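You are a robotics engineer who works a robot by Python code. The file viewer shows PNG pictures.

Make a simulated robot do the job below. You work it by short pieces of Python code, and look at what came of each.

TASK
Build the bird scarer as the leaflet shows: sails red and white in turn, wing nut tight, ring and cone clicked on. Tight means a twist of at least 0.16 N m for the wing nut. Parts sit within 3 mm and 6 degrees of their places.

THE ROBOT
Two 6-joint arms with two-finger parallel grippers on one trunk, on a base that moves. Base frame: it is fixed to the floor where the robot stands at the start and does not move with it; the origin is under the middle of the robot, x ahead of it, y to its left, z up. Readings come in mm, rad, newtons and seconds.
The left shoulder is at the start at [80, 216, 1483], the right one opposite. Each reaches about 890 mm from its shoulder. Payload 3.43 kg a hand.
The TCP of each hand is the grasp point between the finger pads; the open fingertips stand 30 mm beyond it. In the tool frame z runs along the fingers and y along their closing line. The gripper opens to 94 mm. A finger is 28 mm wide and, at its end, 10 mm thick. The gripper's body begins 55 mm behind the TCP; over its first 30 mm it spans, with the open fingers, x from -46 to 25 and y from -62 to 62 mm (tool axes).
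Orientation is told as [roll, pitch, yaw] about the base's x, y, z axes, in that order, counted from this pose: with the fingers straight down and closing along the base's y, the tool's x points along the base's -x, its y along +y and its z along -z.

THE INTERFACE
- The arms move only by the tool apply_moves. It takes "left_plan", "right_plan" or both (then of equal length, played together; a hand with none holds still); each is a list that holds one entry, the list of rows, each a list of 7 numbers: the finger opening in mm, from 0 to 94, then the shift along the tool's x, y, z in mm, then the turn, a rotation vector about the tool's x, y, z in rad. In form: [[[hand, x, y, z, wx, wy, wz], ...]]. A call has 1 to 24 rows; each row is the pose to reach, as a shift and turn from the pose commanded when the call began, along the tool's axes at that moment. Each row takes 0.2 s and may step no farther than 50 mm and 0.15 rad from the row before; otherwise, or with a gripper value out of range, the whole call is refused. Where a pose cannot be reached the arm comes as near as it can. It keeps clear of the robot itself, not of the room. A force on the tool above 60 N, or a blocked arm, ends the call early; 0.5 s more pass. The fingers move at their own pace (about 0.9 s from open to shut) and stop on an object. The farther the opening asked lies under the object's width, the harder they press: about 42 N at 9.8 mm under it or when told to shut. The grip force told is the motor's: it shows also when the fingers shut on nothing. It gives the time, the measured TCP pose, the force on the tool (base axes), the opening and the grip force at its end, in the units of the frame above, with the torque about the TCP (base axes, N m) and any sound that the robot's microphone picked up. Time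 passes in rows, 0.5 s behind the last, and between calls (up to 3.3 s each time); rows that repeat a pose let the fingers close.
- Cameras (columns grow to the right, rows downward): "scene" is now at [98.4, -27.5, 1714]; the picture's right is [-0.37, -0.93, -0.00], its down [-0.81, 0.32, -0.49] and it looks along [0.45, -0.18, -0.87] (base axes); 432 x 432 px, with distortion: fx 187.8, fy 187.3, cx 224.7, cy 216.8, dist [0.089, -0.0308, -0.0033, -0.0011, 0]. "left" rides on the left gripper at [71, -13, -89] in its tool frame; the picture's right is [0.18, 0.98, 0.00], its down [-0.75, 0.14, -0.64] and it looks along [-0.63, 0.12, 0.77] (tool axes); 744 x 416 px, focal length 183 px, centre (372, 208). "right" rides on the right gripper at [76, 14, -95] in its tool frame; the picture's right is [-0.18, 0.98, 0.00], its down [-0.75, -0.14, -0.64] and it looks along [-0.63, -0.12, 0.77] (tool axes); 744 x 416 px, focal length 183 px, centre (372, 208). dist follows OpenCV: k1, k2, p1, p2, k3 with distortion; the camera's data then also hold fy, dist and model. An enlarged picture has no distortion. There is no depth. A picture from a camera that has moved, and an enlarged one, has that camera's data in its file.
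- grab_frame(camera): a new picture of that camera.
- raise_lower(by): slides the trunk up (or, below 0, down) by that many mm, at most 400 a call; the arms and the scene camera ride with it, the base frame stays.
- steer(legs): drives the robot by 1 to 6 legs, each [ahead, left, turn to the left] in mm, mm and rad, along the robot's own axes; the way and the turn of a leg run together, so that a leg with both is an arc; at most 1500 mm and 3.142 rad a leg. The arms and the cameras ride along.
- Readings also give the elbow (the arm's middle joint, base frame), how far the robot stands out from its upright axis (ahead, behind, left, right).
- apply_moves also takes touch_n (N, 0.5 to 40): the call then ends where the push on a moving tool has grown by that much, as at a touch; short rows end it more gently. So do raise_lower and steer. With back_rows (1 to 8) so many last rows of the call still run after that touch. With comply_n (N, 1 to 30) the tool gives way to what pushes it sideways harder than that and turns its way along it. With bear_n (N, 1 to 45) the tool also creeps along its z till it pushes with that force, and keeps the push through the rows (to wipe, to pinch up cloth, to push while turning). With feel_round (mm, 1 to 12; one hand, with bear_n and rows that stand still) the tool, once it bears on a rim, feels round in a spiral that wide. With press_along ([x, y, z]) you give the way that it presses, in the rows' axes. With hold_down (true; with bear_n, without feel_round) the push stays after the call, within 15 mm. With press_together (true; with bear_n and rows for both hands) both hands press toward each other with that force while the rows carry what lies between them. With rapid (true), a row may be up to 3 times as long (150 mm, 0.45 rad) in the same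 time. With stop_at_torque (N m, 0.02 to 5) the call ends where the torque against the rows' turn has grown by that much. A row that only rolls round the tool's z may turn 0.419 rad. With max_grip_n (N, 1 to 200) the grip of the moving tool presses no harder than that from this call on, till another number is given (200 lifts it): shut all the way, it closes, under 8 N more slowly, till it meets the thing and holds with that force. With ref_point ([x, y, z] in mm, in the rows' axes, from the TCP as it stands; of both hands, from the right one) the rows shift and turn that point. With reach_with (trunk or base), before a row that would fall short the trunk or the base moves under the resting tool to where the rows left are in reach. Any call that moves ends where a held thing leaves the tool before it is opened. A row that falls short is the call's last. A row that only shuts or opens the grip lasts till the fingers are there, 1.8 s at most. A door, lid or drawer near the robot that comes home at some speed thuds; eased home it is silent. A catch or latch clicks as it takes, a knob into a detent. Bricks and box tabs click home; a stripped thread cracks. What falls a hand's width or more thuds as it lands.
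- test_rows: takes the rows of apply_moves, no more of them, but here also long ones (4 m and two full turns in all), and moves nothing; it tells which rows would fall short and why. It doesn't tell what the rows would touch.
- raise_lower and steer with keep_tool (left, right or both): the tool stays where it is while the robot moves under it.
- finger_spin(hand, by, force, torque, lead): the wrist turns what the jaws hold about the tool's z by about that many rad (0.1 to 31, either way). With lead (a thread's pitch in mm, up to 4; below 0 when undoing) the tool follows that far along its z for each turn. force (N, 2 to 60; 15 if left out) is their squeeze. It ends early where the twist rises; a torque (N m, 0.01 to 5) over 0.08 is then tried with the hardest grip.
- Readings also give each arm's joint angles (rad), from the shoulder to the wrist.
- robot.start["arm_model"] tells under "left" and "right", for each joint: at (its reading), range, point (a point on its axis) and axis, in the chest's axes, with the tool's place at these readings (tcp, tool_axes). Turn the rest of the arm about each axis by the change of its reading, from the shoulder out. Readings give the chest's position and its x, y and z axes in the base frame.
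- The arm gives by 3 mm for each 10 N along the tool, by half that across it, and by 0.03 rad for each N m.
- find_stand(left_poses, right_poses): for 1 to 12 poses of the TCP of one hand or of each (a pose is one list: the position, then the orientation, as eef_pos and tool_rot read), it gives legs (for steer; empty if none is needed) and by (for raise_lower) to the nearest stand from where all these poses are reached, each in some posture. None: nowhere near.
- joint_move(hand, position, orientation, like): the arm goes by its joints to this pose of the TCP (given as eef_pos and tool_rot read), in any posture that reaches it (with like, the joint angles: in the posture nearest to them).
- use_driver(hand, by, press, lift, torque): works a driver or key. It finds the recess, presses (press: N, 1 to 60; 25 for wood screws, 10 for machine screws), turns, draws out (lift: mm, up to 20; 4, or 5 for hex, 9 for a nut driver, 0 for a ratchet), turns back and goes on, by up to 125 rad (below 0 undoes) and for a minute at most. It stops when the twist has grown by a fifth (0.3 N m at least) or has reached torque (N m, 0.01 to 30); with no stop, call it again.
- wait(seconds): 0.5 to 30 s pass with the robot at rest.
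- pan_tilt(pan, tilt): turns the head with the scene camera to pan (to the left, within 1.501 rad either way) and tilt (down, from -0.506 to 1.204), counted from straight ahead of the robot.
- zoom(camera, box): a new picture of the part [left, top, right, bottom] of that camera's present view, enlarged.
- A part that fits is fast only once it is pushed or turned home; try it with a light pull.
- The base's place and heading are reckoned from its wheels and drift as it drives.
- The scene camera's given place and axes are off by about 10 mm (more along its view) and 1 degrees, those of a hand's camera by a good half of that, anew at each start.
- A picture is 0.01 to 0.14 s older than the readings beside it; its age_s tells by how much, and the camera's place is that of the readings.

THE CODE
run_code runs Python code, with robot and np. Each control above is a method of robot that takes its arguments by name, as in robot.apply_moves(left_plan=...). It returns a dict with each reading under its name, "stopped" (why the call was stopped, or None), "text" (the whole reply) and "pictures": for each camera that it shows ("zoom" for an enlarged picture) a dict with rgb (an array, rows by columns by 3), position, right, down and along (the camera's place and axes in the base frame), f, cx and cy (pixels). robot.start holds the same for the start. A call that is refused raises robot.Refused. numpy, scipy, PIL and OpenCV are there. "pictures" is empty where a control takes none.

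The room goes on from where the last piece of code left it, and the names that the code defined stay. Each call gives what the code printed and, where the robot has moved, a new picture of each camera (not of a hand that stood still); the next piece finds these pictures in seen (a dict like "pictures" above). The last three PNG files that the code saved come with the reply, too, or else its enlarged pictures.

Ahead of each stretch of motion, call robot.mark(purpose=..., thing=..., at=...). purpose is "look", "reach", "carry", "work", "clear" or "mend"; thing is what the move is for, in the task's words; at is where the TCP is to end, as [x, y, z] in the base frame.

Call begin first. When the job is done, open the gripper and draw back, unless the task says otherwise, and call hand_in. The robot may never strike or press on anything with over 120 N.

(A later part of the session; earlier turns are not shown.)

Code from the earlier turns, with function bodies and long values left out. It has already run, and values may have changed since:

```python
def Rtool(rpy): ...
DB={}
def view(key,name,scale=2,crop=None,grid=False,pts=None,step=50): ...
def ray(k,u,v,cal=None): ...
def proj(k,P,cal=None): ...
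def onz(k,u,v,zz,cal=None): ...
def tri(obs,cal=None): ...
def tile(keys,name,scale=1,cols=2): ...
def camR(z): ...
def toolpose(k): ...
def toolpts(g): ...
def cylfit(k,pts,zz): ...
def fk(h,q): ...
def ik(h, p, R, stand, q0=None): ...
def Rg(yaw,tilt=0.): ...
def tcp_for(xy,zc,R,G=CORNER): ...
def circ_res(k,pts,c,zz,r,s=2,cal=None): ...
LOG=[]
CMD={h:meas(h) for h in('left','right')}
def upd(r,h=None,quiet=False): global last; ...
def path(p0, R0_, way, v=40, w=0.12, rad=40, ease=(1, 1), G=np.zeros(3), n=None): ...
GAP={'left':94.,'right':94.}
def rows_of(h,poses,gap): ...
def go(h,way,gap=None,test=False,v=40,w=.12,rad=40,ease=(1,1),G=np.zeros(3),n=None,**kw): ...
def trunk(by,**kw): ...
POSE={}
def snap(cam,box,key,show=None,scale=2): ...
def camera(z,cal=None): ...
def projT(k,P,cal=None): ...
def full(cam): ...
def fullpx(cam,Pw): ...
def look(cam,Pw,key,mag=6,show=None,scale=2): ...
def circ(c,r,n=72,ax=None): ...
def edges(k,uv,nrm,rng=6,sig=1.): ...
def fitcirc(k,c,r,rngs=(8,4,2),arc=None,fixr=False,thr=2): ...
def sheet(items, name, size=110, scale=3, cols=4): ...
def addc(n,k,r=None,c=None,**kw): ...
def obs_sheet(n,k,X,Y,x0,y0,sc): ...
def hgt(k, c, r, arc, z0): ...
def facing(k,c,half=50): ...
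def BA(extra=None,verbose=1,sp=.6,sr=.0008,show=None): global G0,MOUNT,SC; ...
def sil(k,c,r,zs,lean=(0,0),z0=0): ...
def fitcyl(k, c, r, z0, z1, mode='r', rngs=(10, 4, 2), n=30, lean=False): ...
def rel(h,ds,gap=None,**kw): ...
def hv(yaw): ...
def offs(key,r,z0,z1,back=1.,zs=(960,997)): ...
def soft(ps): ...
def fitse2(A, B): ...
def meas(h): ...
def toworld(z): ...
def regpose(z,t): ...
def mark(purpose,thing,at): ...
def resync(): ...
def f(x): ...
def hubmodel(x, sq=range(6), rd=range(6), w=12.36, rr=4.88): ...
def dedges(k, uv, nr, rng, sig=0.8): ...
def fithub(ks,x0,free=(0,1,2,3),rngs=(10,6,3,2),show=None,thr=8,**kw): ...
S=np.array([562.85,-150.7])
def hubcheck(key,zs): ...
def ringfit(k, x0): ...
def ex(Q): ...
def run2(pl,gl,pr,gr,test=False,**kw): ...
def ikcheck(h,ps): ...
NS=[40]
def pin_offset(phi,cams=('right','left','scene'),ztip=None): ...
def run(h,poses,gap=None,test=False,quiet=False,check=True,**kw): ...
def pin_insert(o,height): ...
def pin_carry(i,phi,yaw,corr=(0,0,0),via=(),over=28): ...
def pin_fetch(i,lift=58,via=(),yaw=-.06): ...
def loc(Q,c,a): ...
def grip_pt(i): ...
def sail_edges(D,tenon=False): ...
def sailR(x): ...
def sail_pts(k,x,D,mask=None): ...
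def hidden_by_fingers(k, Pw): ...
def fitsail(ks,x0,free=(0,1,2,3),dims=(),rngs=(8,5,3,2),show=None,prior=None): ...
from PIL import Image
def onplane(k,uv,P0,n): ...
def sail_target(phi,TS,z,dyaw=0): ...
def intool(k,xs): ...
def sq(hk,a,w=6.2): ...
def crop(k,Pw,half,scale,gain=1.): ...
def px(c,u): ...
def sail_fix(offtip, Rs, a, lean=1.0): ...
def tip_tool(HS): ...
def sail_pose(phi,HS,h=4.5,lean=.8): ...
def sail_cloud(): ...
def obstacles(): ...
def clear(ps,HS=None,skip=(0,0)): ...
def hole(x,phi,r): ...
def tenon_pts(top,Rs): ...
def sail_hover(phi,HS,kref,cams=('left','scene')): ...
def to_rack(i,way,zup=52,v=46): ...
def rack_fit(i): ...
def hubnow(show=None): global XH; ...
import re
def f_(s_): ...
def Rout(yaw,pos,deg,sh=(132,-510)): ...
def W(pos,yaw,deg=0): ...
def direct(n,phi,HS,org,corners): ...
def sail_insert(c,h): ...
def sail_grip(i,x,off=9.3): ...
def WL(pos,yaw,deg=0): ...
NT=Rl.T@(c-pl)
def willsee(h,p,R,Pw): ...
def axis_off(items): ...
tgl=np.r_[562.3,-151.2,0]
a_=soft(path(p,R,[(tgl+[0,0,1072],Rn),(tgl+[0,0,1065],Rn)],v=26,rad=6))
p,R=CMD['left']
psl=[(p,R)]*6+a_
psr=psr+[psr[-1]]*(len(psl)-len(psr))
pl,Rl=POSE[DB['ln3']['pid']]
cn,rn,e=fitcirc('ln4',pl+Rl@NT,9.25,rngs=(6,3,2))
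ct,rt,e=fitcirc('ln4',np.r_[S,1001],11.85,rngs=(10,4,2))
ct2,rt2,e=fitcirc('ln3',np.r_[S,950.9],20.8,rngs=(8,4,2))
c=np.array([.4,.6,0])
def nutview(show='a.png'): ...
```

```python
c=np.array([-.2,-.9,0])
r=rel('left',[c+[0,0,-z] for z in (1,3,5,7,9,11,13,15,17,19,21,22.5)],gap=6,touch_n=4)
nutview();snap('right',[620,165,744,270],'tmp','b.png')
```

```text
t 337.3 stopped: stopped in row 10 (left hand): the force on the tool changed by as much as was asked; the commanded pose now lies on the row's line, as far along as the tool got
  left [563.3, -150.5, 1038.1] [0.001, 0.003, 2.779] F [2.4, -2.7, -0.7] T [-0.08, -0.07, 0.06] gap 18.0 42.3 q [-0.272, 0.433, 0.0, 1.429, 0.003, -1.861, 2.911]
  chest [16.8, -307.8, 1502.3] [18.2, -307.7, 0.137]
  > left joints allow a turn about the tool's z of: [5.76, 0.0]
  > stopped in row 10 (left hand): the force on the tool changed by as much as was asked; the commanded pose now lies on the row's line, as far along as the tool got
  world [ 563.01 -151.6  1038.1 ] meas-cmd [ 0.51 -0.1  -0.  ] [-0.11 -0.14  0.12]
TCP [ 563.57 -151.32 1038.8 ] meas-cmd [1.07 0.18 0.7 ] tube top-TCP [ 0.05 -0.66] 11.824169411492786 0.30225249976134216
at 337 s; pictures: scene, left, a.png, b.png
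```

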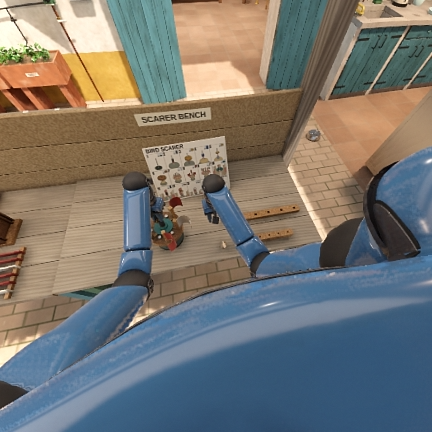

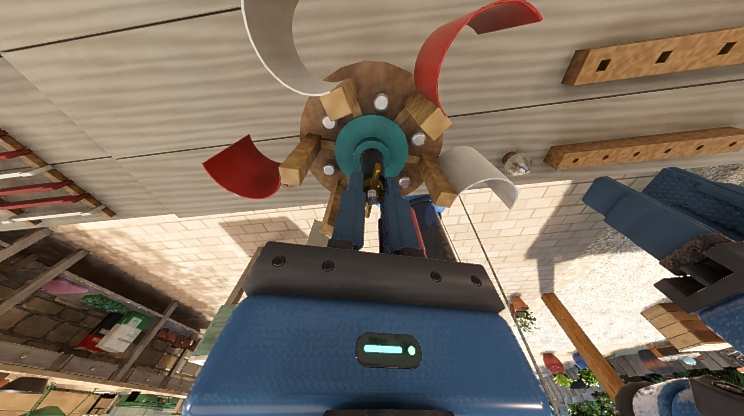

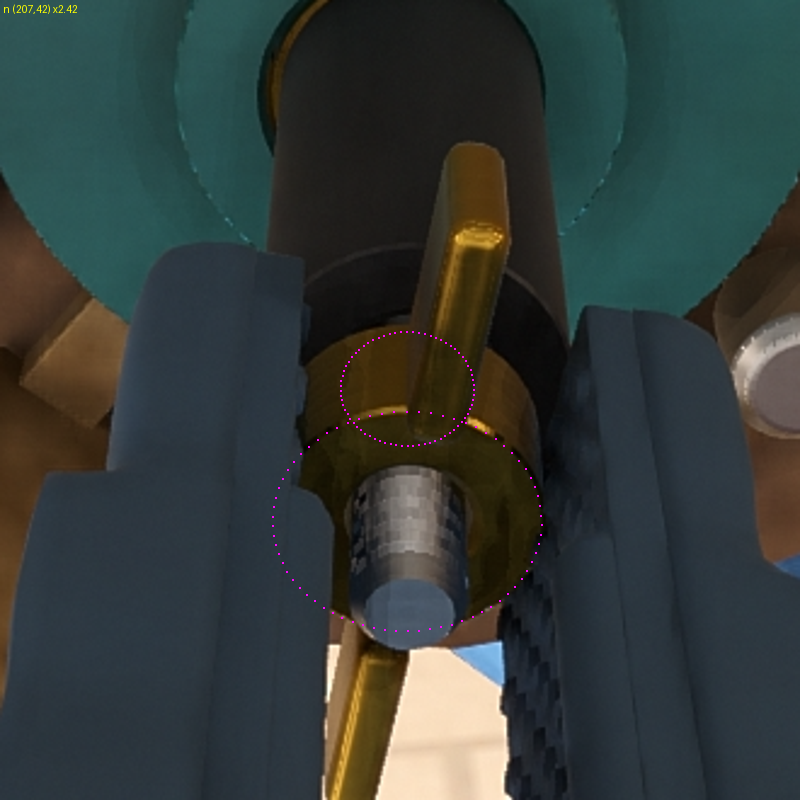

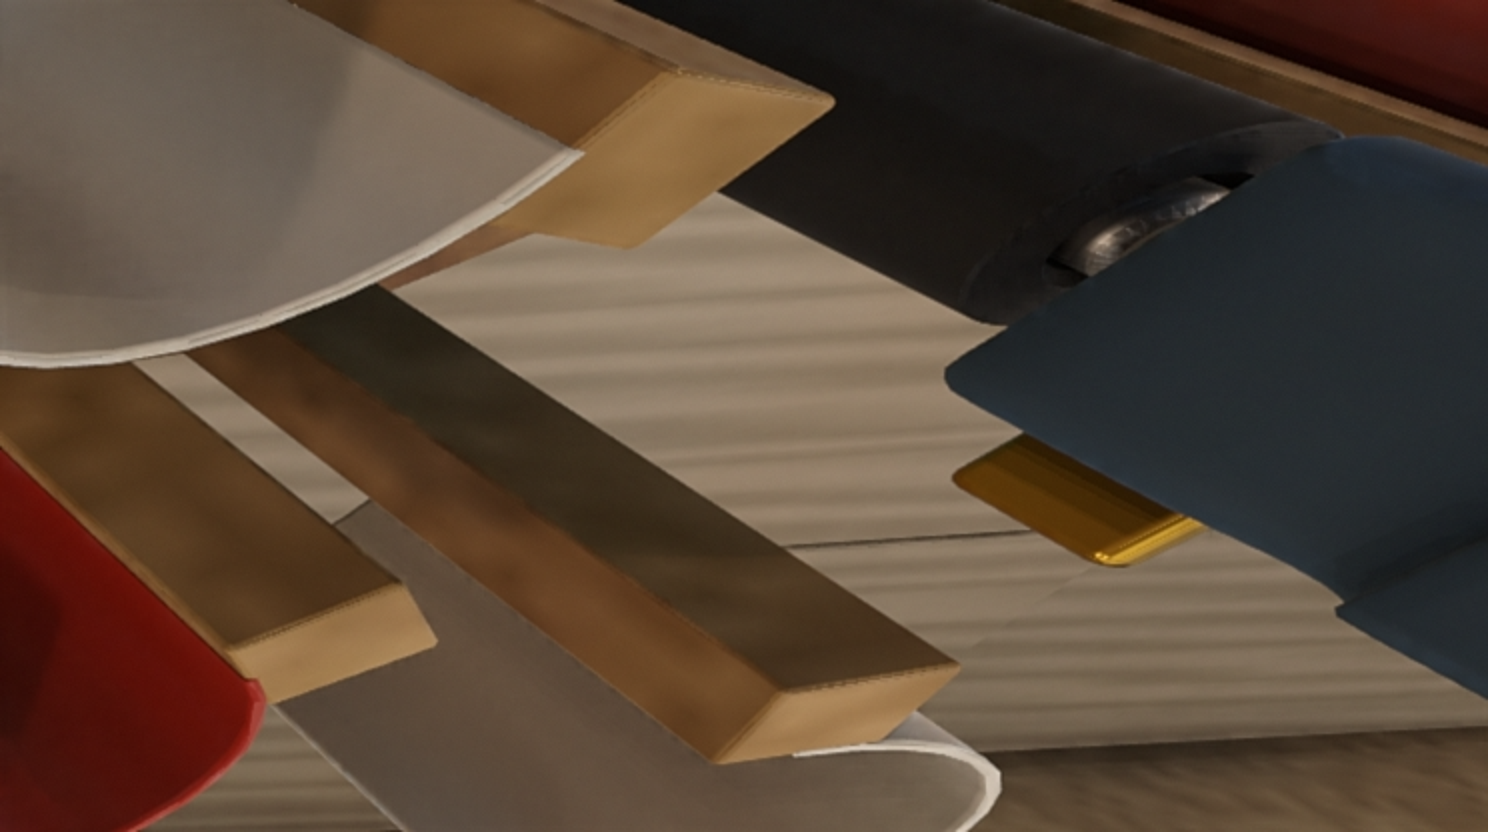

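```python
import cv2
look('scene',np.r_[S,1000],'sn5')
def shift(k1,k2,box):
    A=cv2.cvtColor(DB[k1]['rgb'],cv2.COLOR_RGB2GRAY).astype(np.float32);B=cv2.cvtColor(DB[k2]['rgb'],cv2.COLOR_RGB2GRAY).astype(np.float32)
    x0,y0,x1,y1=box;m=8;r=cv2.matchTemplate(B[y0-m:y1+m,x0-m:x1+m],A[y0:y1,x0:x1],cv2.TM_CCOEFF_NORMED);_,v,_,(i,j)=cv2.minMaxLoc(r)
    if 0<i<2*m and 0<j<2*m:
        return np.array([i-m+.5*(r[j,i-1]-r[j,i+1])/(r[j,i-1]-2*r[j,i]+r[j,i+1]),j-m+.5*(r[j-1,i]-r[j+1,i])/(r[j-1,i]-2*r[j,i]+r[j+1,i])]).round(2),round(v,2)
    return (i-m,j-m),v
for nm,b in [('leaflet',(290,15,400,80)),('red far',(270,85,350,160)),('white',(320,190,410,260)),('red near',(245,295,320,400)),('base',(215,375,262,402))]: print(nm,shift('sn3','sn5',b))
tile_=np.hstack([DB['sn3']['rgb'],DB['sn5']['rgb']]);Image.fromarray(tile_).resize((1728,864),Image.LANCZOS).save('a.png')
print(LOG[-1]['text'])
```

```text
leaflet (array([-0.95, -6.27], dtype=float32), 0.97)
red far (array([-1.2 , -6.06], dtype=float32), 0.99)
white (array([-1.19, -5.93], dtype=float32), 0.98)
red near (array([-1.16, -5.79], dtype=float32), 0.97)
base (array([-0.98, -5.94], dtype=float32), 0.99)
time_s: 337.3
left_eef_pos: [563.3, -150.5, 1038.1]
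left_tool_rot: [0.001, 0.003, 2.779]
left_wrist_force: [2.4, -2.7, -0.7]
left_ft_torque: [-0.08, -0.07, 0.06]
left_finger_gap: 18.0
left_gripper_force: 42.3
left_joint angles: [-0.272, 0.433, 0.0, 1.429, 0.003, -1.861, 2.911]
left_elbow: [250.1, -106.8, 1187.6]
right_eef_pos: [511.0, -389.8, 1021.3]
right_tool_rot: [-0.005, 0.001, -0.004]
right_wrist_force: [0.1, -1.3, 0.4]
right_ft_torque: [-0.02, 0.01, 0.0]
right_finger_gap: 43.8
right_gripper_force: 0.1
right_joint angles: [-0.164, 0.157, 0.0, 1.775, -0.003, -1.934, 0.305]
right_elbow: [216.5, -479.2, 1149.2]
left joints allow a turn about the tool's z of: [5.76, 0.0]
trunk travel left (down, up): [-833.0, 7.0]
robot x, y, heading: [18.2, -307.7, 0.137]
stands out: [663.0, 375.0, 373.0, 369.0]
chest position: [16.8, -307.8, 1502.3]
chest axes: [[0.9904, 0.1381, -0.0005], [-0.1381, 0.9904, 0.0006], [0.0006, -0.0005, 1.0]]
head pan, tilt: [-0.38, 1.059]
stopped in row 10 (left hand): the force on the tool changed by as much as was asked; the commanded pose now lies on the row's line, as far along as the tool got
at 337 s; pictures: a.png
```

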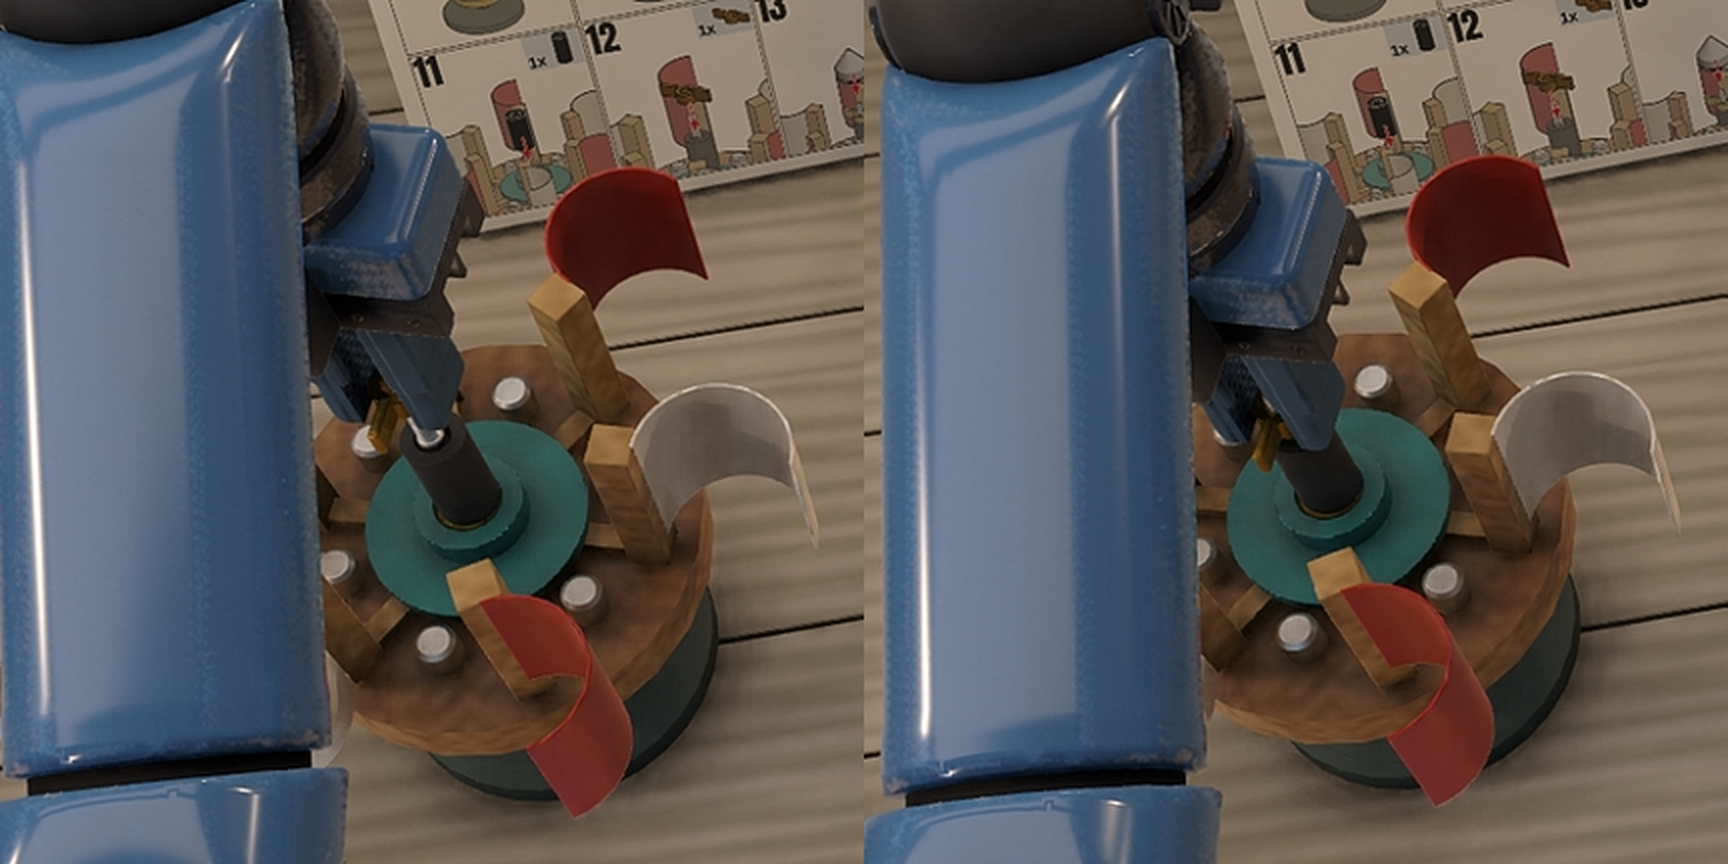

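```python
def raw(h,rows,**kw):
    r=upd(robot.apply_moves(**{h+'_plan':[[[float(v) for v in row] for row in rows]]},**kw),h);GAP[h]=rows[-1][0]
    CMD[h]=POSE[full(h)['pid']];print('  world',CMD[h][0],'yaw',np.degrees(np.arctan2(-CMD[h][1][1,0],-CMD[h][1][0,0])).round(1),'tilt',np.degrees(CMD[h][1][:2,2]));return r
d=CMD['left'][1].T@np.array([.5,-.6,0])
ang=[0,.15,.45]+list(np.linspace(.45,5.65,14)[1:])+[5.78]
rows=[[6,d[0],d[1],0,0,0,t] for t in ang];print(len(rows),np.diff(ang).max())
print(robot.test_rows(left_plan=[rows])['text'])
```

```text
17 0.40000000000000036
every row is in reach
at 337 s; pictures: scene
```

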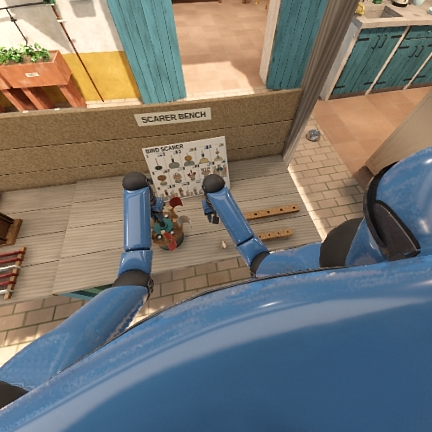

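```python
mark('work','wing nut',np.r_[S,1037])
r=raw('left',rows,bear_n=4,stop_at_torque=.15)
nutview();snap('right',[620,165,744,270],'tmp','b.png');look('scene',np.r_[S,1000],'sn6',show='c.png')
```

```text
t 341.8 stopped: None
  left [563.7, -149.6, 1038.1] [0.002, -0.001, -3.002] F [-0.2, -3.4, 2.9] T [-0.01, -0.02, 0.01] gap 18.0 42.0 q [-0.272, 0.438, 0.0, 1.417, 0.003, -1.857, -2.866]
  chest [18.1, -308.2, 1502.2] [18.1, -307.7, 0.137]
  > left joints allow a turn about the tool's z of: [0.0, -5.76]
  world [ 563.83 -150.72 1038.3 ] yaw -171.8 tilt [-0.04 -0.12]
TCP [ 563.83 -150.72 1038.3 ] meas-cmd [0. 0. 0.] tube top-TCP [-0.37 -0.53] 11.70220343419972 0.14618802066996467
at 342 s; pictures: scene, left, a.png, b.png, c.png
```

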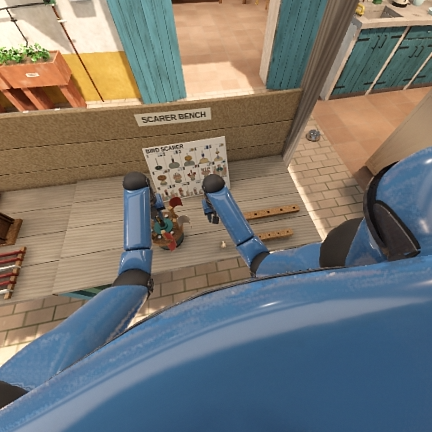

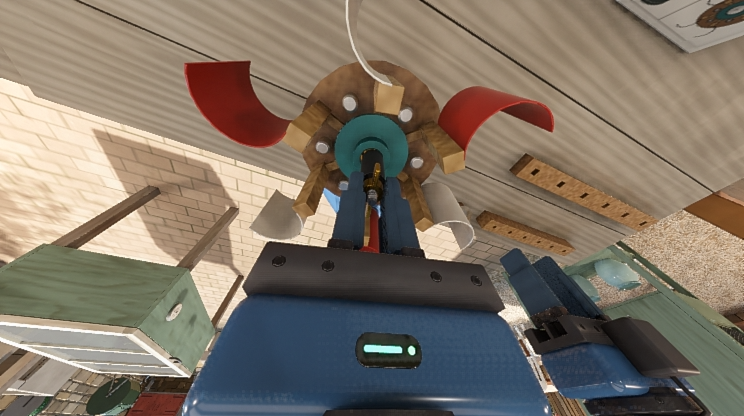

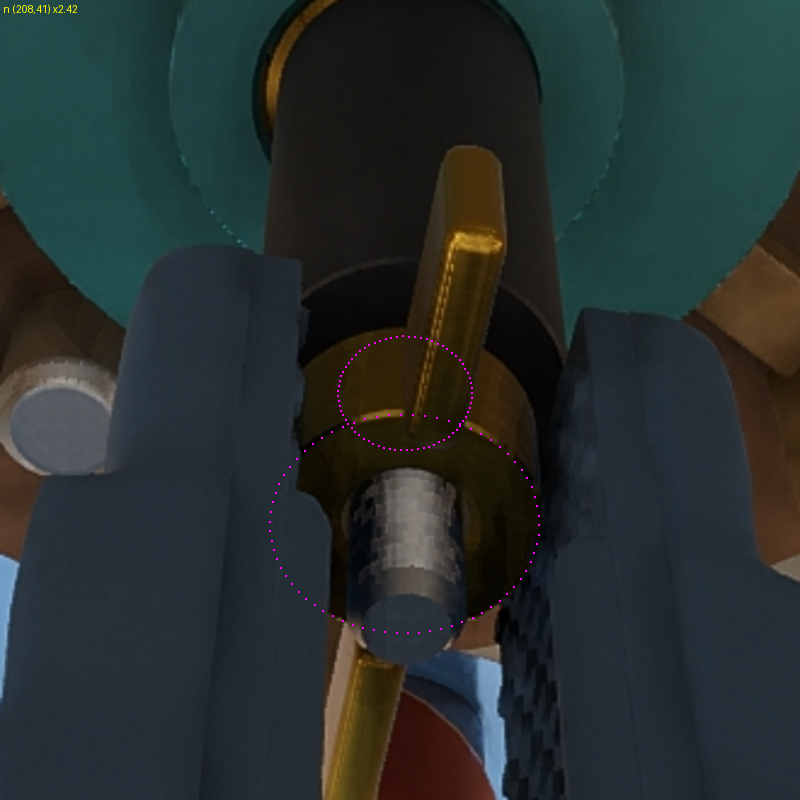

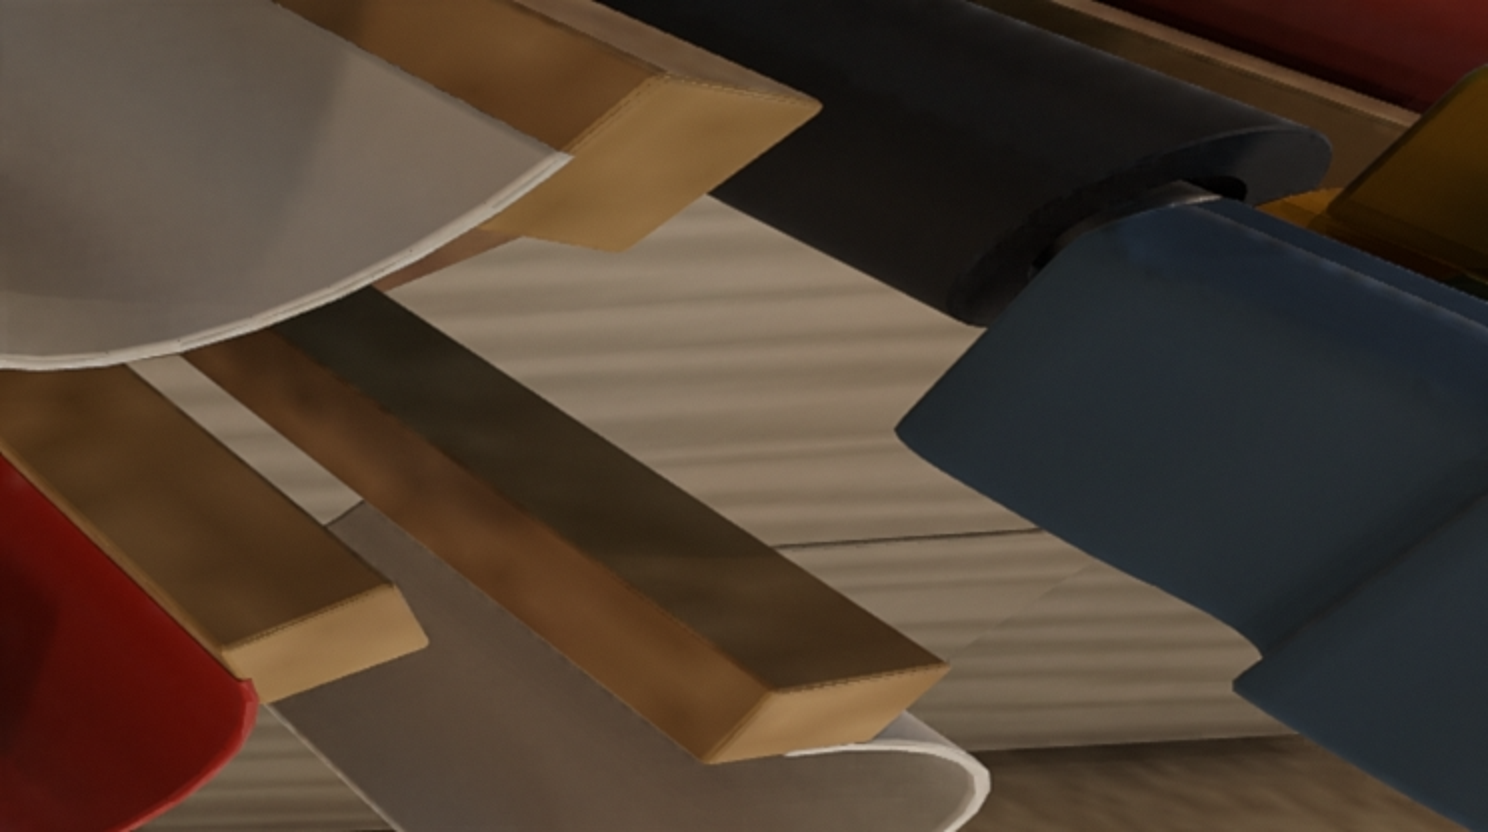

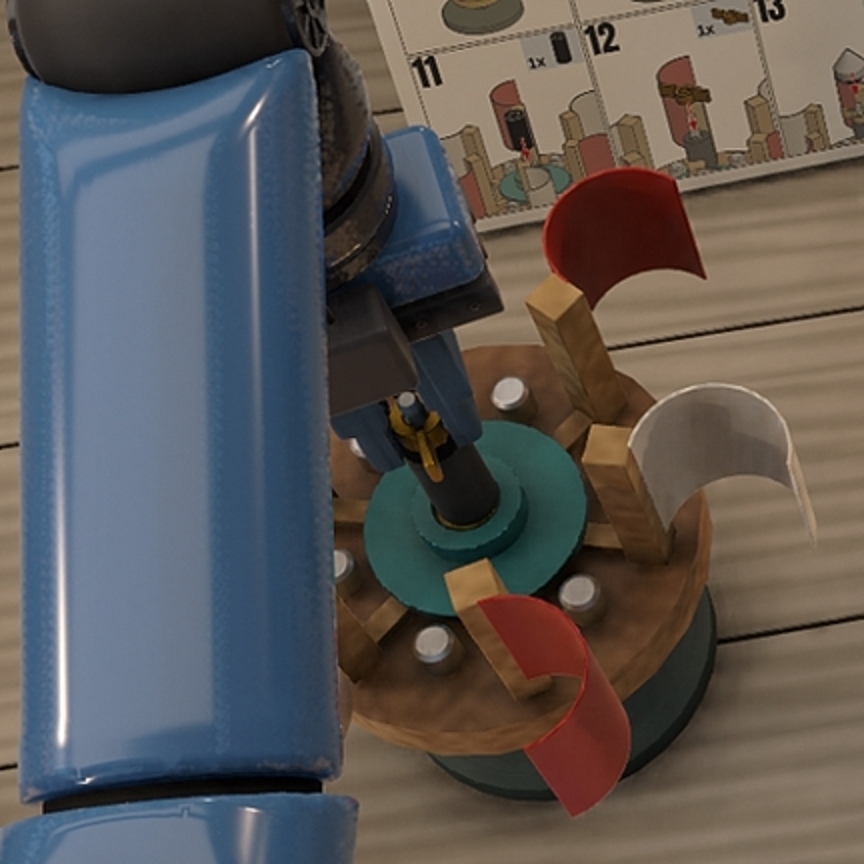

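```python
def shaft_in_tool(k):
    pl,Rl=POSE[DB[k]['pid']];best=None
    for z in np.arange(1026,1033,1.):
        c,r_,e=fitcirc(k,np.r_[pl[:2],z],2.95,rngs=(3,2,2),fixr=True)
        if e<.35 and (best is None or e<best[1]): best=(c,e)
    c=best[0];o=camera(k)[0];d=c-o;ax=pl+Rl@np.r_[NT[:2],0];A=np.c_[d,-Rl[:,2]];t=np.linalg.lstsq(A,ax-o,rcond=None)[0]
    return round(t[1],2),round(best[1],2)
ks=[k for k in DB if re.fullmatch(r'ln\d\d+',k)];print(ks)
for k in ks[1:]:
    zt,e=shaft_in_tool(k);print(k,'shaft top at tool z',zt,e,'nut bottom at',1029.4-(31.4-zt))
# shoulder height from the side picture
for k in ('rn4','rr6'):
    for z in (1000,1001,1002): 
        c,r_,e=fitcirc(k,np.r_[S,z],11.9,rngs=(14,6,2),fixr=True);print(k,z,c,e)
c=np.r_[S,1001.];sheet([('rn4',c+[0,0,3],[circ(np.r_[562.3,-151.5,z],r_) for z,r_ in ((1001,11.9),(1001.5,4.2))],'',260)],'a.png',size=220,scale=4)
```

```text
['ln71', 'ln72', 'ln73']
ln72 shaft top at tool z 10.71 0.16 nut bottom at 1008.71
ln73 shaft top at tool z 9.33 0.14 nut bottom at 1007.33
rn4 1000 [ 563.11 -150.3  1000.  ] 0.3359342797809153
rn4 1001 [ 561.91 -152.5  1001.  ] 0.36762393082177347
rn4 1002 [ 560.76 -154.41 1002.  ] 0.27749913354254174
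rr6 1000 [ 564.49 -149.53 1000.  ] 0.39631367795350614
rr6 1001 [ 562.75 -153.57 1001.  ] 0.3162534921965362
rr6 1002 [ 563.66 -150.6  1002.  ] 0.5965512299284603
at 342 s; pictures: a.png
```

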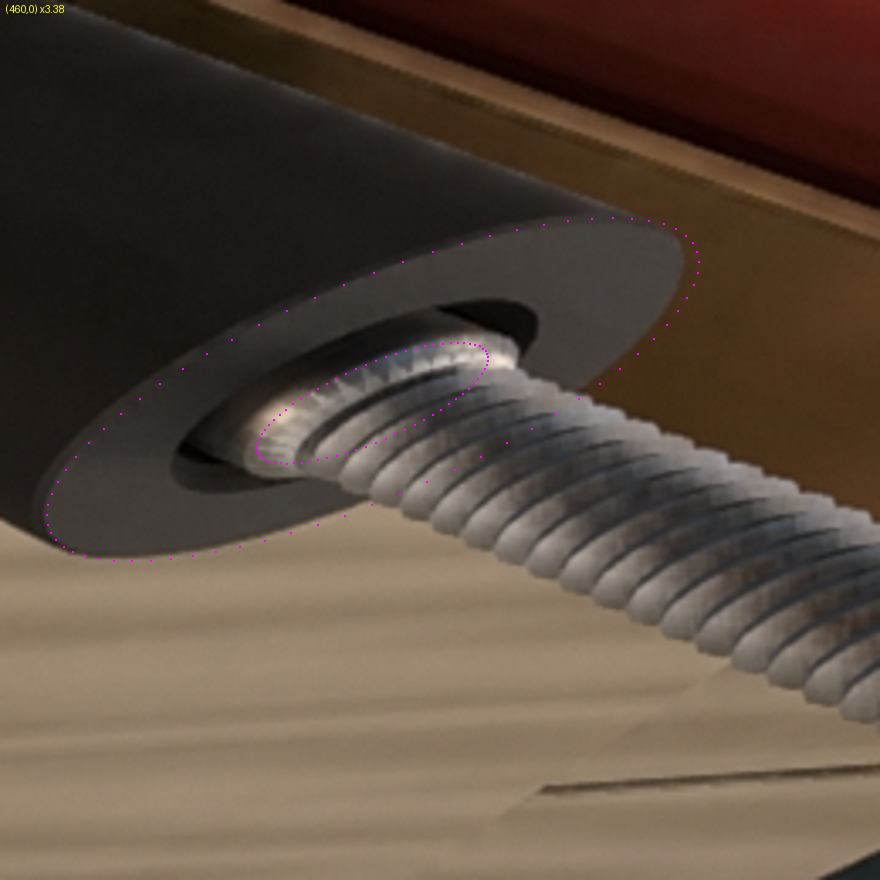

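```python
def ramp(T,w=.41):
    n=int(np.ceil((abs(T)-.6)/w));mid=np.linspace(.2,abs(T)-.4,n+1) if n>0 else np.array([.2])
    a=np.r_[mid,abs(T)-.1,abs(T)];return np.sign(T)*a
def regrip(back,dw=(0,0,0)):
    d=CMD['left'][1].T@np.array(dw,float)
    rows=[[57,0,0,0,0,0,0],[57,*d,0,0,-.1]]+[[57,*d,0,0,t-.1] for t in ramp(-back+.1)];rows.append([6]+rows[-1][1:])
    t=robot.test_rows(left_plan=[[[float(v) for v in r_] for r_ in rows]])['text'];assert 'every row' in t,t
    return raw('left',rows)
def screw(T,w=.41,tq=.1,bear=3):
    rows=[[6,0,0,0,0,0,t] for t in ramp(T,w)]
    t=robot.test_rows(left_plan=[[[float(v) for v in r_] for r_ in rows]])['text'];assert 'every row' in t,t
    return raw('left',rows,bear_n=bear,stop_at_torque=tq)
print(ramp(5.8).round(2))
r=regrip(5.8,(0,-.6,1.3));k=nutview('a.png');print(shaft_in_tool(k))
```

```text
[0.2 0.6 1.  1.4 1.8 2.2 2.6 3.  3.4 3.8 4.2 4.6 5.  5.4 5.7 5.8]
t 348.8 stopped: None
  left [563.3, -149.5, 1037.6] [0.006, 0.0, 2.795] F [-1.7, -3.0, -2.2] T [0.05, -0.1, 0.01] gap 16.5 42.7 q [-0.272, 0.435, 0.0, 1.421, 0.005, -1.859, 2.93]
  chest [17.9, -306.7, 1502.4] [18.1, -307.7, 0.137]
  > left joints allow a turn about the tool's z of: [5.934, 0.0]
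  world [ 563.07 -150.61 1037.54] yaw 160.3 tilt [-0.12 -0.32]
TCP [ 563.07 -150.61 1037.54] meas-cmd [0. 0. 0.] tube top-TCP [ 0.7  -0.38] 11.740771519676843 0.5678084567869635
(np.float64(9.55), np.float64(0.12))
at 349 s; pictures: scene, left, a.png
```

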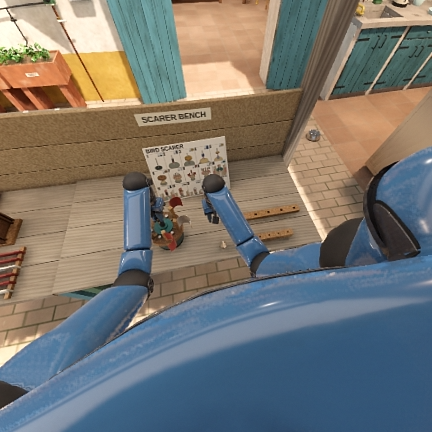

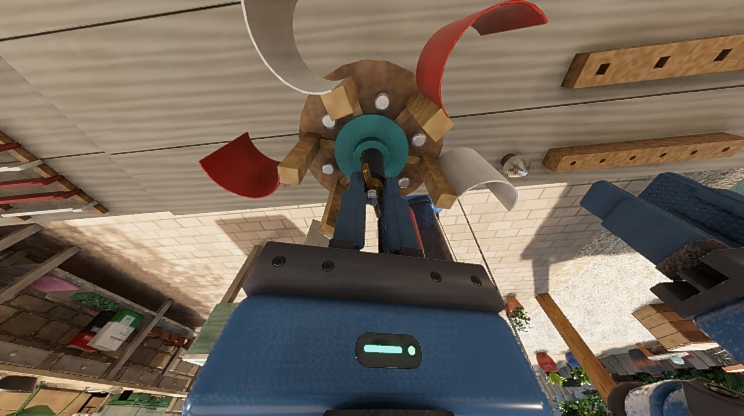

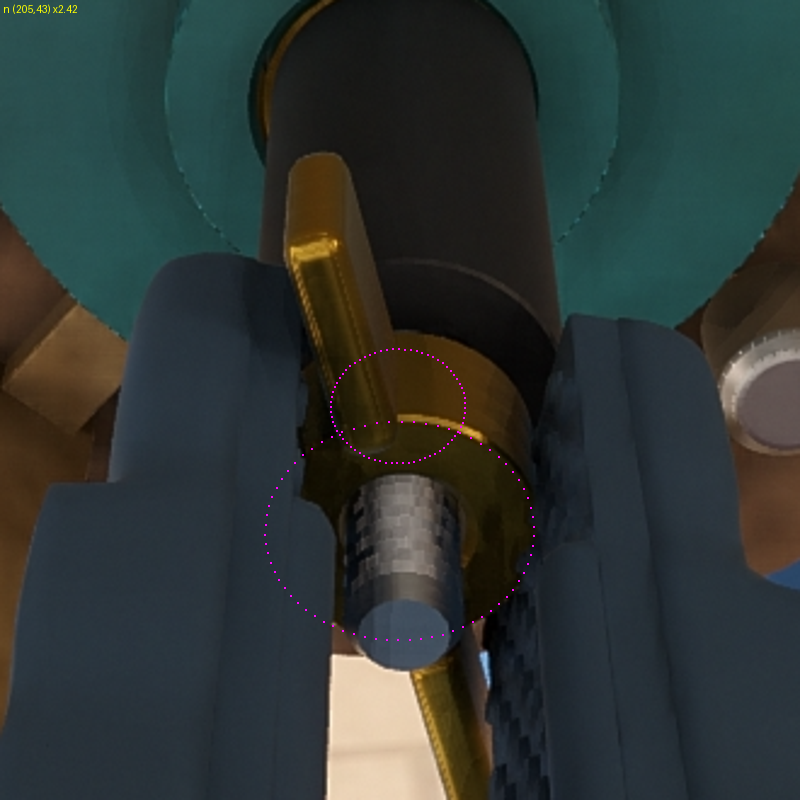

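```python
def screw(T,w=.41,tq=.1,bear=3,dw=(0,0,0)):
    d=CMD['left'][1].T@np.array(dw,float)
    rows=[[6,*d,0,0,.1]]+[[6,*d,0,0,t+.1] for t in ramp(T-.1,w)]
    t=robot.test_rows(left_plan=[[[float(v) for v in r_] for r_ in rows]])['text'];assert 'every row' in t,t
    return raw('left',rows,bear_n=bear,stop_at_torque=tq)
r=screw(5.8,dw=(-.2,-.6,0),tq=.12);k=nutview('a.png');print(shaft_in_tool(k));snap('right',[620,165,744,270],'tmp','b.png')
```

```text
t 353.3 stopped: None
  left [563.6, -150.7, 1036.4] [-0.001, -0.002, -3.003] F [0.6, 0.6, 2.9] T [-0.01, 0.04, 0.04] gap 16.5 41.9 q [-0.274, 0.435, 0.0, 1.417, 0.0, -1.852, -2.868]
  chest [17.8, -307.2, 1502.2] [18.1, -307.7, 0.137]
  > left joints allow a turn about the tool's z of: [0.0, -5.76]
  world [ 562.96 -151.31 1036.56] yaw -171.9 tilt [-0.12  0.04]
TCP [ 562.96 -151.31 1036.56] meas-cmd [0. 0. 0.] tube top-TCP [0.37 0.23] 11.470480921357732 0.5486504503380479
(np.float64(8.49), np.float64(0.18))
at 353 s; pictures: scene, left, a.png, b.png
```

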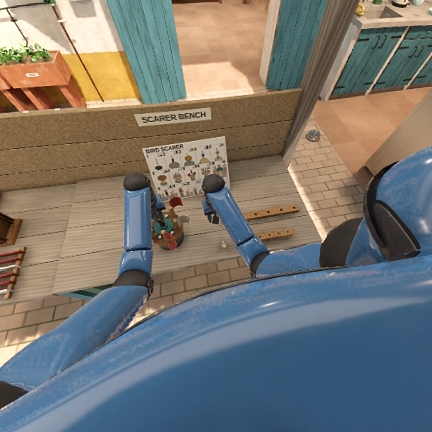

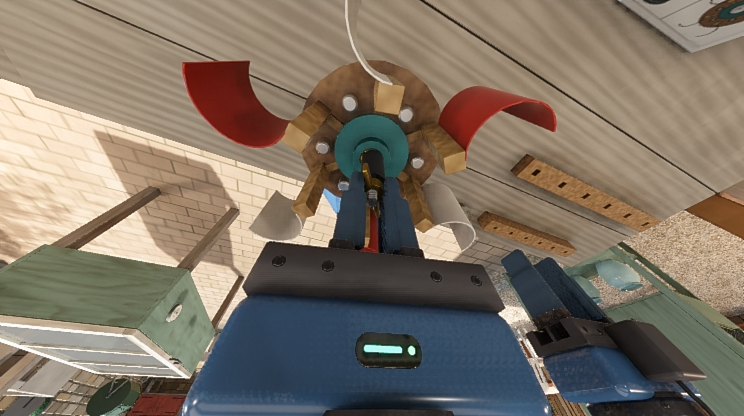

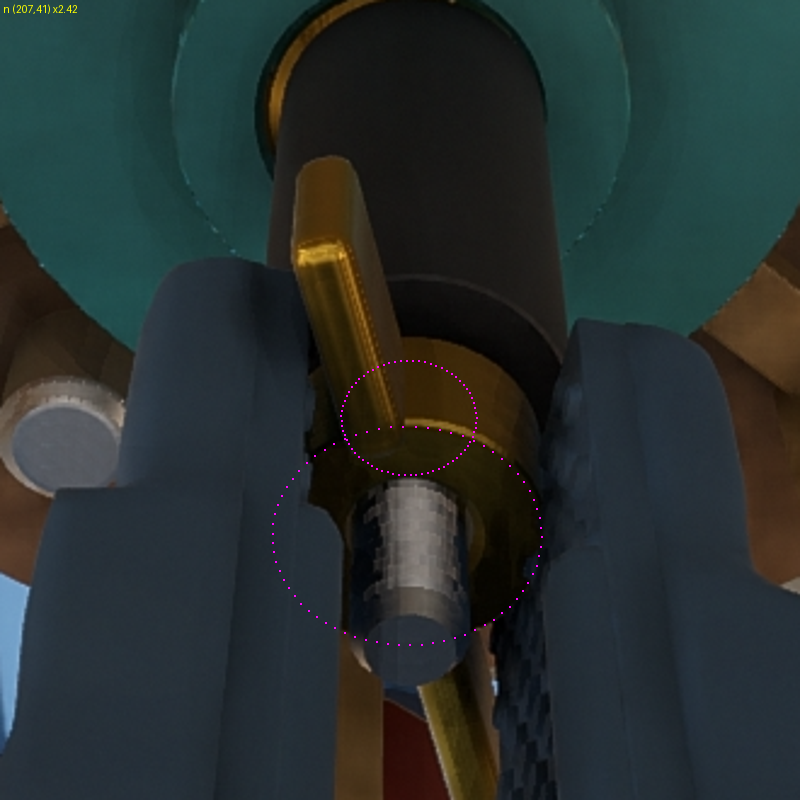

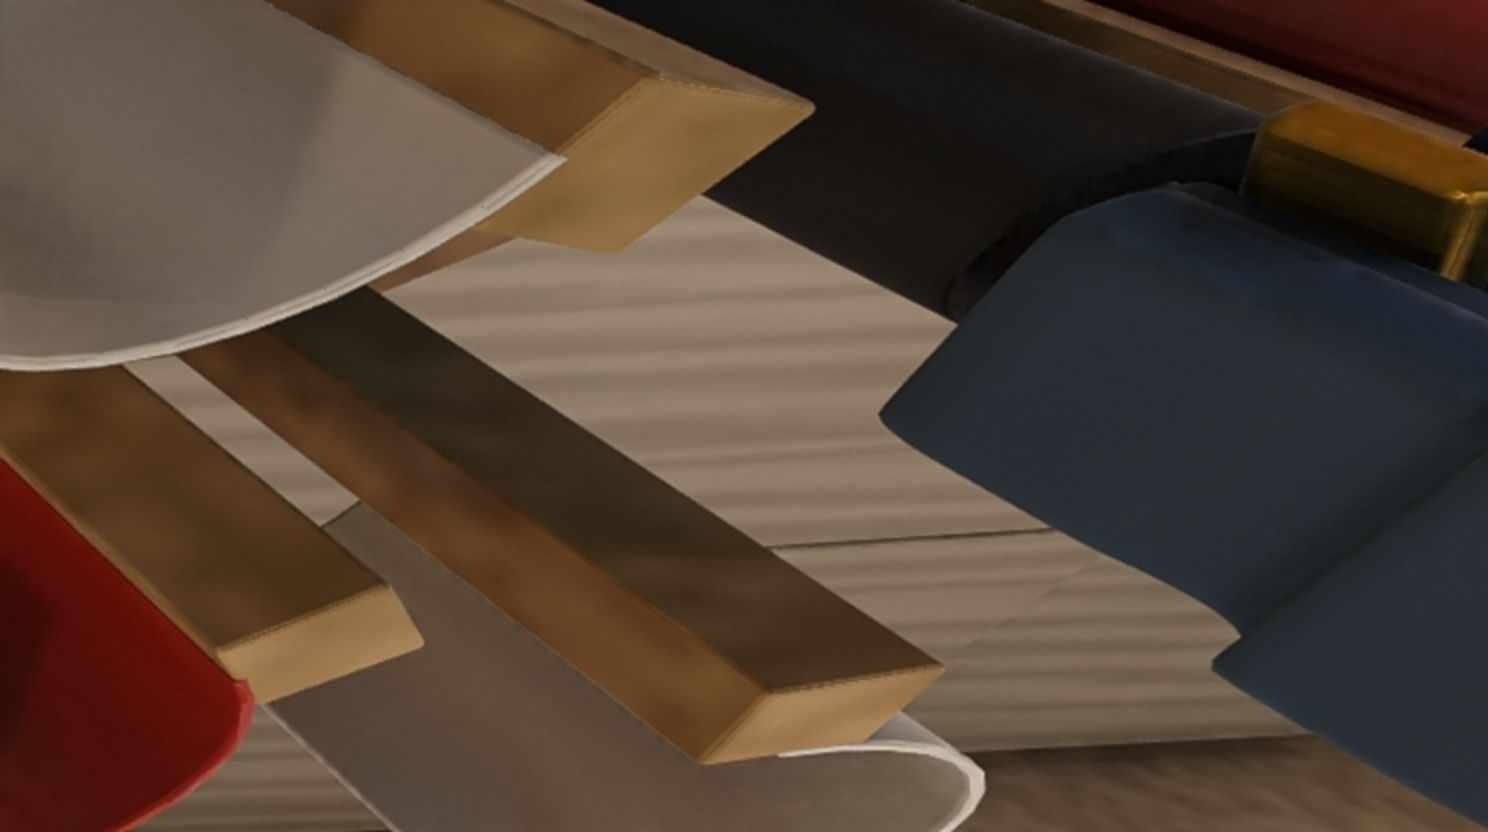

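```python
r=regrip(4.03,(0,0,1.2))
r=screw(4.03,tq=.12);k=nutview('a.png');print(shaft_in_tool(k));snap('right',[620,165,744,270],'tmp','b.png')
```

```text
t 357.8 stopped: None
  left [563.6, -148.9, 1036.1] [0.001, 0.004, 1.033] F [-0.9, 0.2, 0.1] T [0.02, 0.02, 0.01] gap 16.5 42.0 q [-0.272, 0.435, 0.0, 1.415, 0.002, -1.852, 1.168]
  chest [17.5, -306.1, 1501.6] [18.1, -307.7, 0.137]
  > left joints allow a turn about the tool's z of: [4.014, -1.745]
  world [ 563.53 -151.01 1036.01] yaw 59.4 tilt [-0.17 -0.17]
t 361.2 stopped: None
  left [564.2, -150.1, 1034.2] [0.0, 0.0, -3.005] F [-1.6, -0.7, 2.4] T [-0.04, 0.02, 0.07] gap 16.5 41.8 q [-0.274, 0.433, 0.0, 1.414, 0.0, -1.847, -2.869]
  chest [17.0, -306.2, 1501.6] [18.2, -307.7, 0.137]
  > left joints allow a turn about the tool's z of: [0.0, -5.76]
  world [ 564.03 -151.37 1034.75] yaw -172.0 tilt [0. 0.]
TCP [ 564.03 -151.37 1034.75] meas-cmd [0. 0. 0.] tube top-TCP [-0.48 -0.65] 12.520639485829268 0.27946129717188106
(np.float64(9.07), np.float64(0.17))
at 361 s; pictures: scene, a.png, b.png
```

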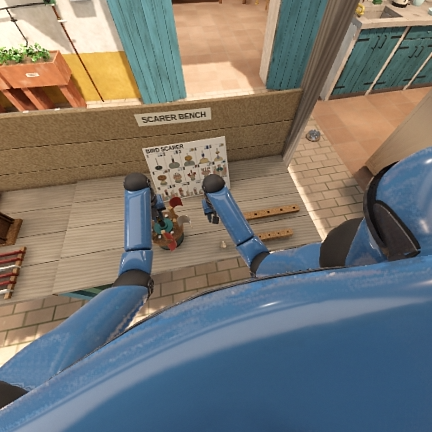

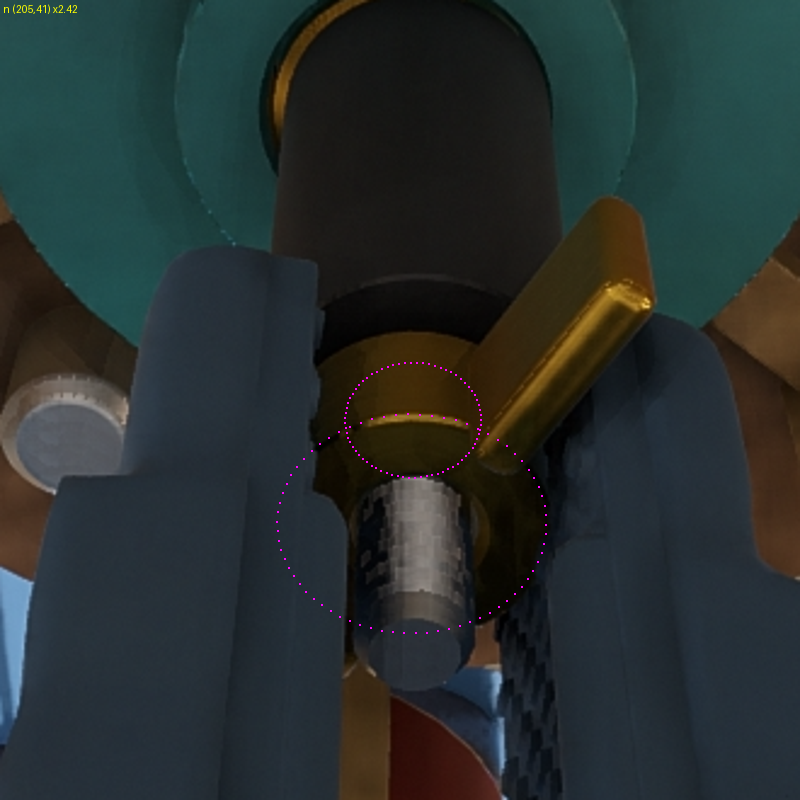

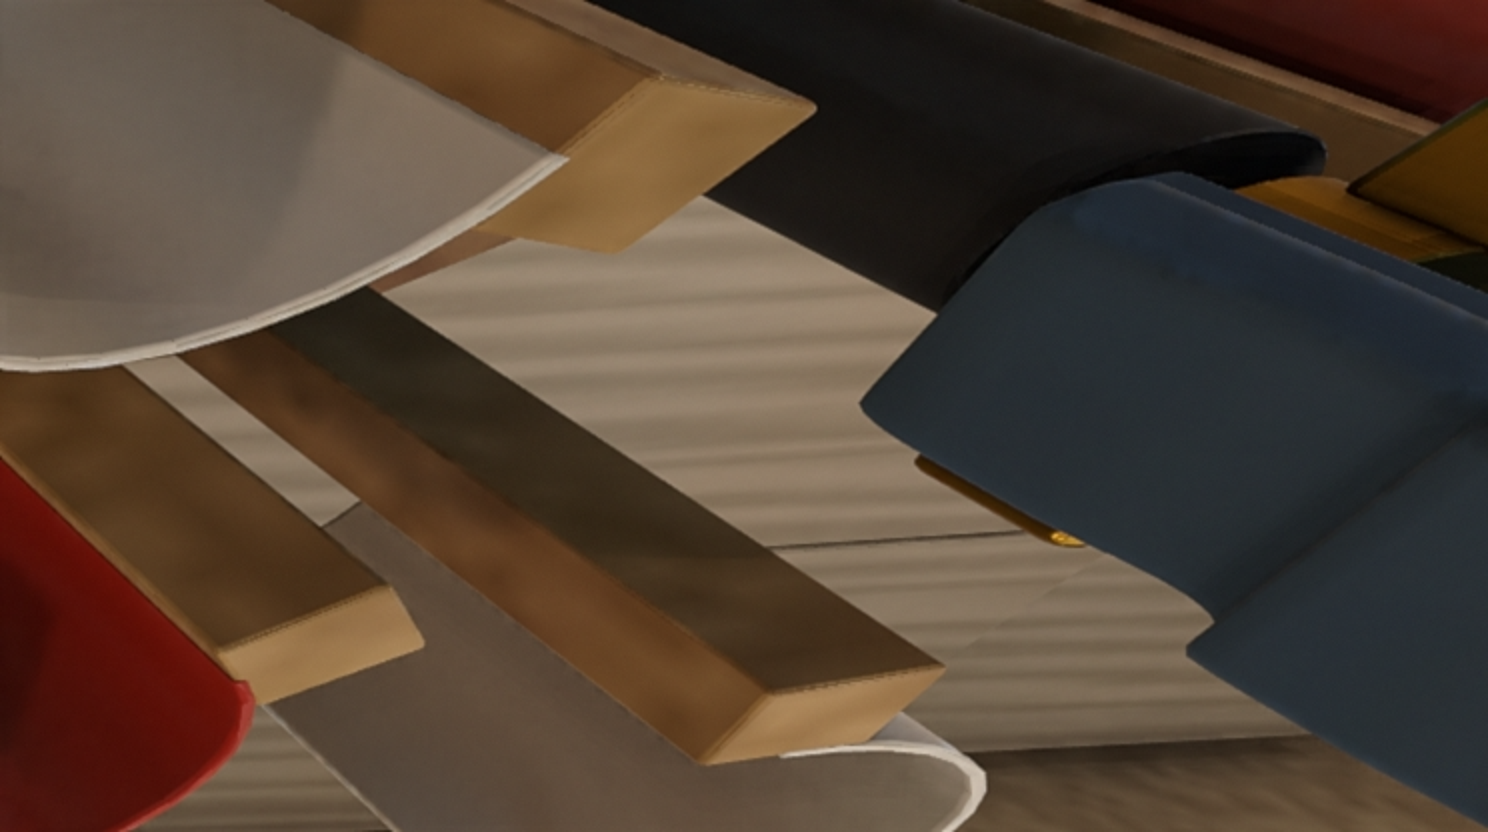

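```python
r=regrip(5.8,(-.3,0,2.6))
r=screw(5.8,tq=.1);k=nutview('a.png');print(shaft_in_tool(k));snap('right',[620,165,744,270],'tmp','b.png')
```

```text
t 366.7 stopped: None
  left [563.9, -150.6, 1036.1] [0.004, 0.001, 2.8] F [1.8, -0.4, -1.1] T [-0.02, -0.03, 0.0] gap 17.5 42.1 q [-0.272, 0.433, 0.0, 1.419, 0.003, -1.852, 2.936]
  chest [17.9, -306.3, 1501.6] [18.2, -307.7, 0.137]
  > left joints allow a turn about the tool's z of: [5.934, 0.0]
  world [ 564.42 -151.36 1036.29] yaw 160.6 tilt [-0.02 -0.24]
t 371.2 stopped: None
  left [565.0, -148.8, 1034.8] [-0.001, 0.001, -3.003] F [-0.1, 1.6, 2.3] T [0.03, 0.01, 0.03] gap 17.5 42.0 q [-0.274, 0.433, 0.0, 1.417, 0.0, -1.847, -2.868]
  chest [17.5, -306.1, 1501.6] [18.1, -307.7, 0.137]
  > left joints allow a turn about the tool's z of: [0.0, -5.76]
  world [ 564.33 -150.14 1036.21] yaw -171.9 tilt [0.05 0.06]
TCP [ 564.33 -150.14 1036.21] meas-cmd [0. 0. 0.] tube top-TCP [-0.75 -0.51] 11.573962453638508 0.20277686716940302
(np.float64(6.39), np.float64(0.14))
at 371 s; pictures: scene, a.png, b.png
```

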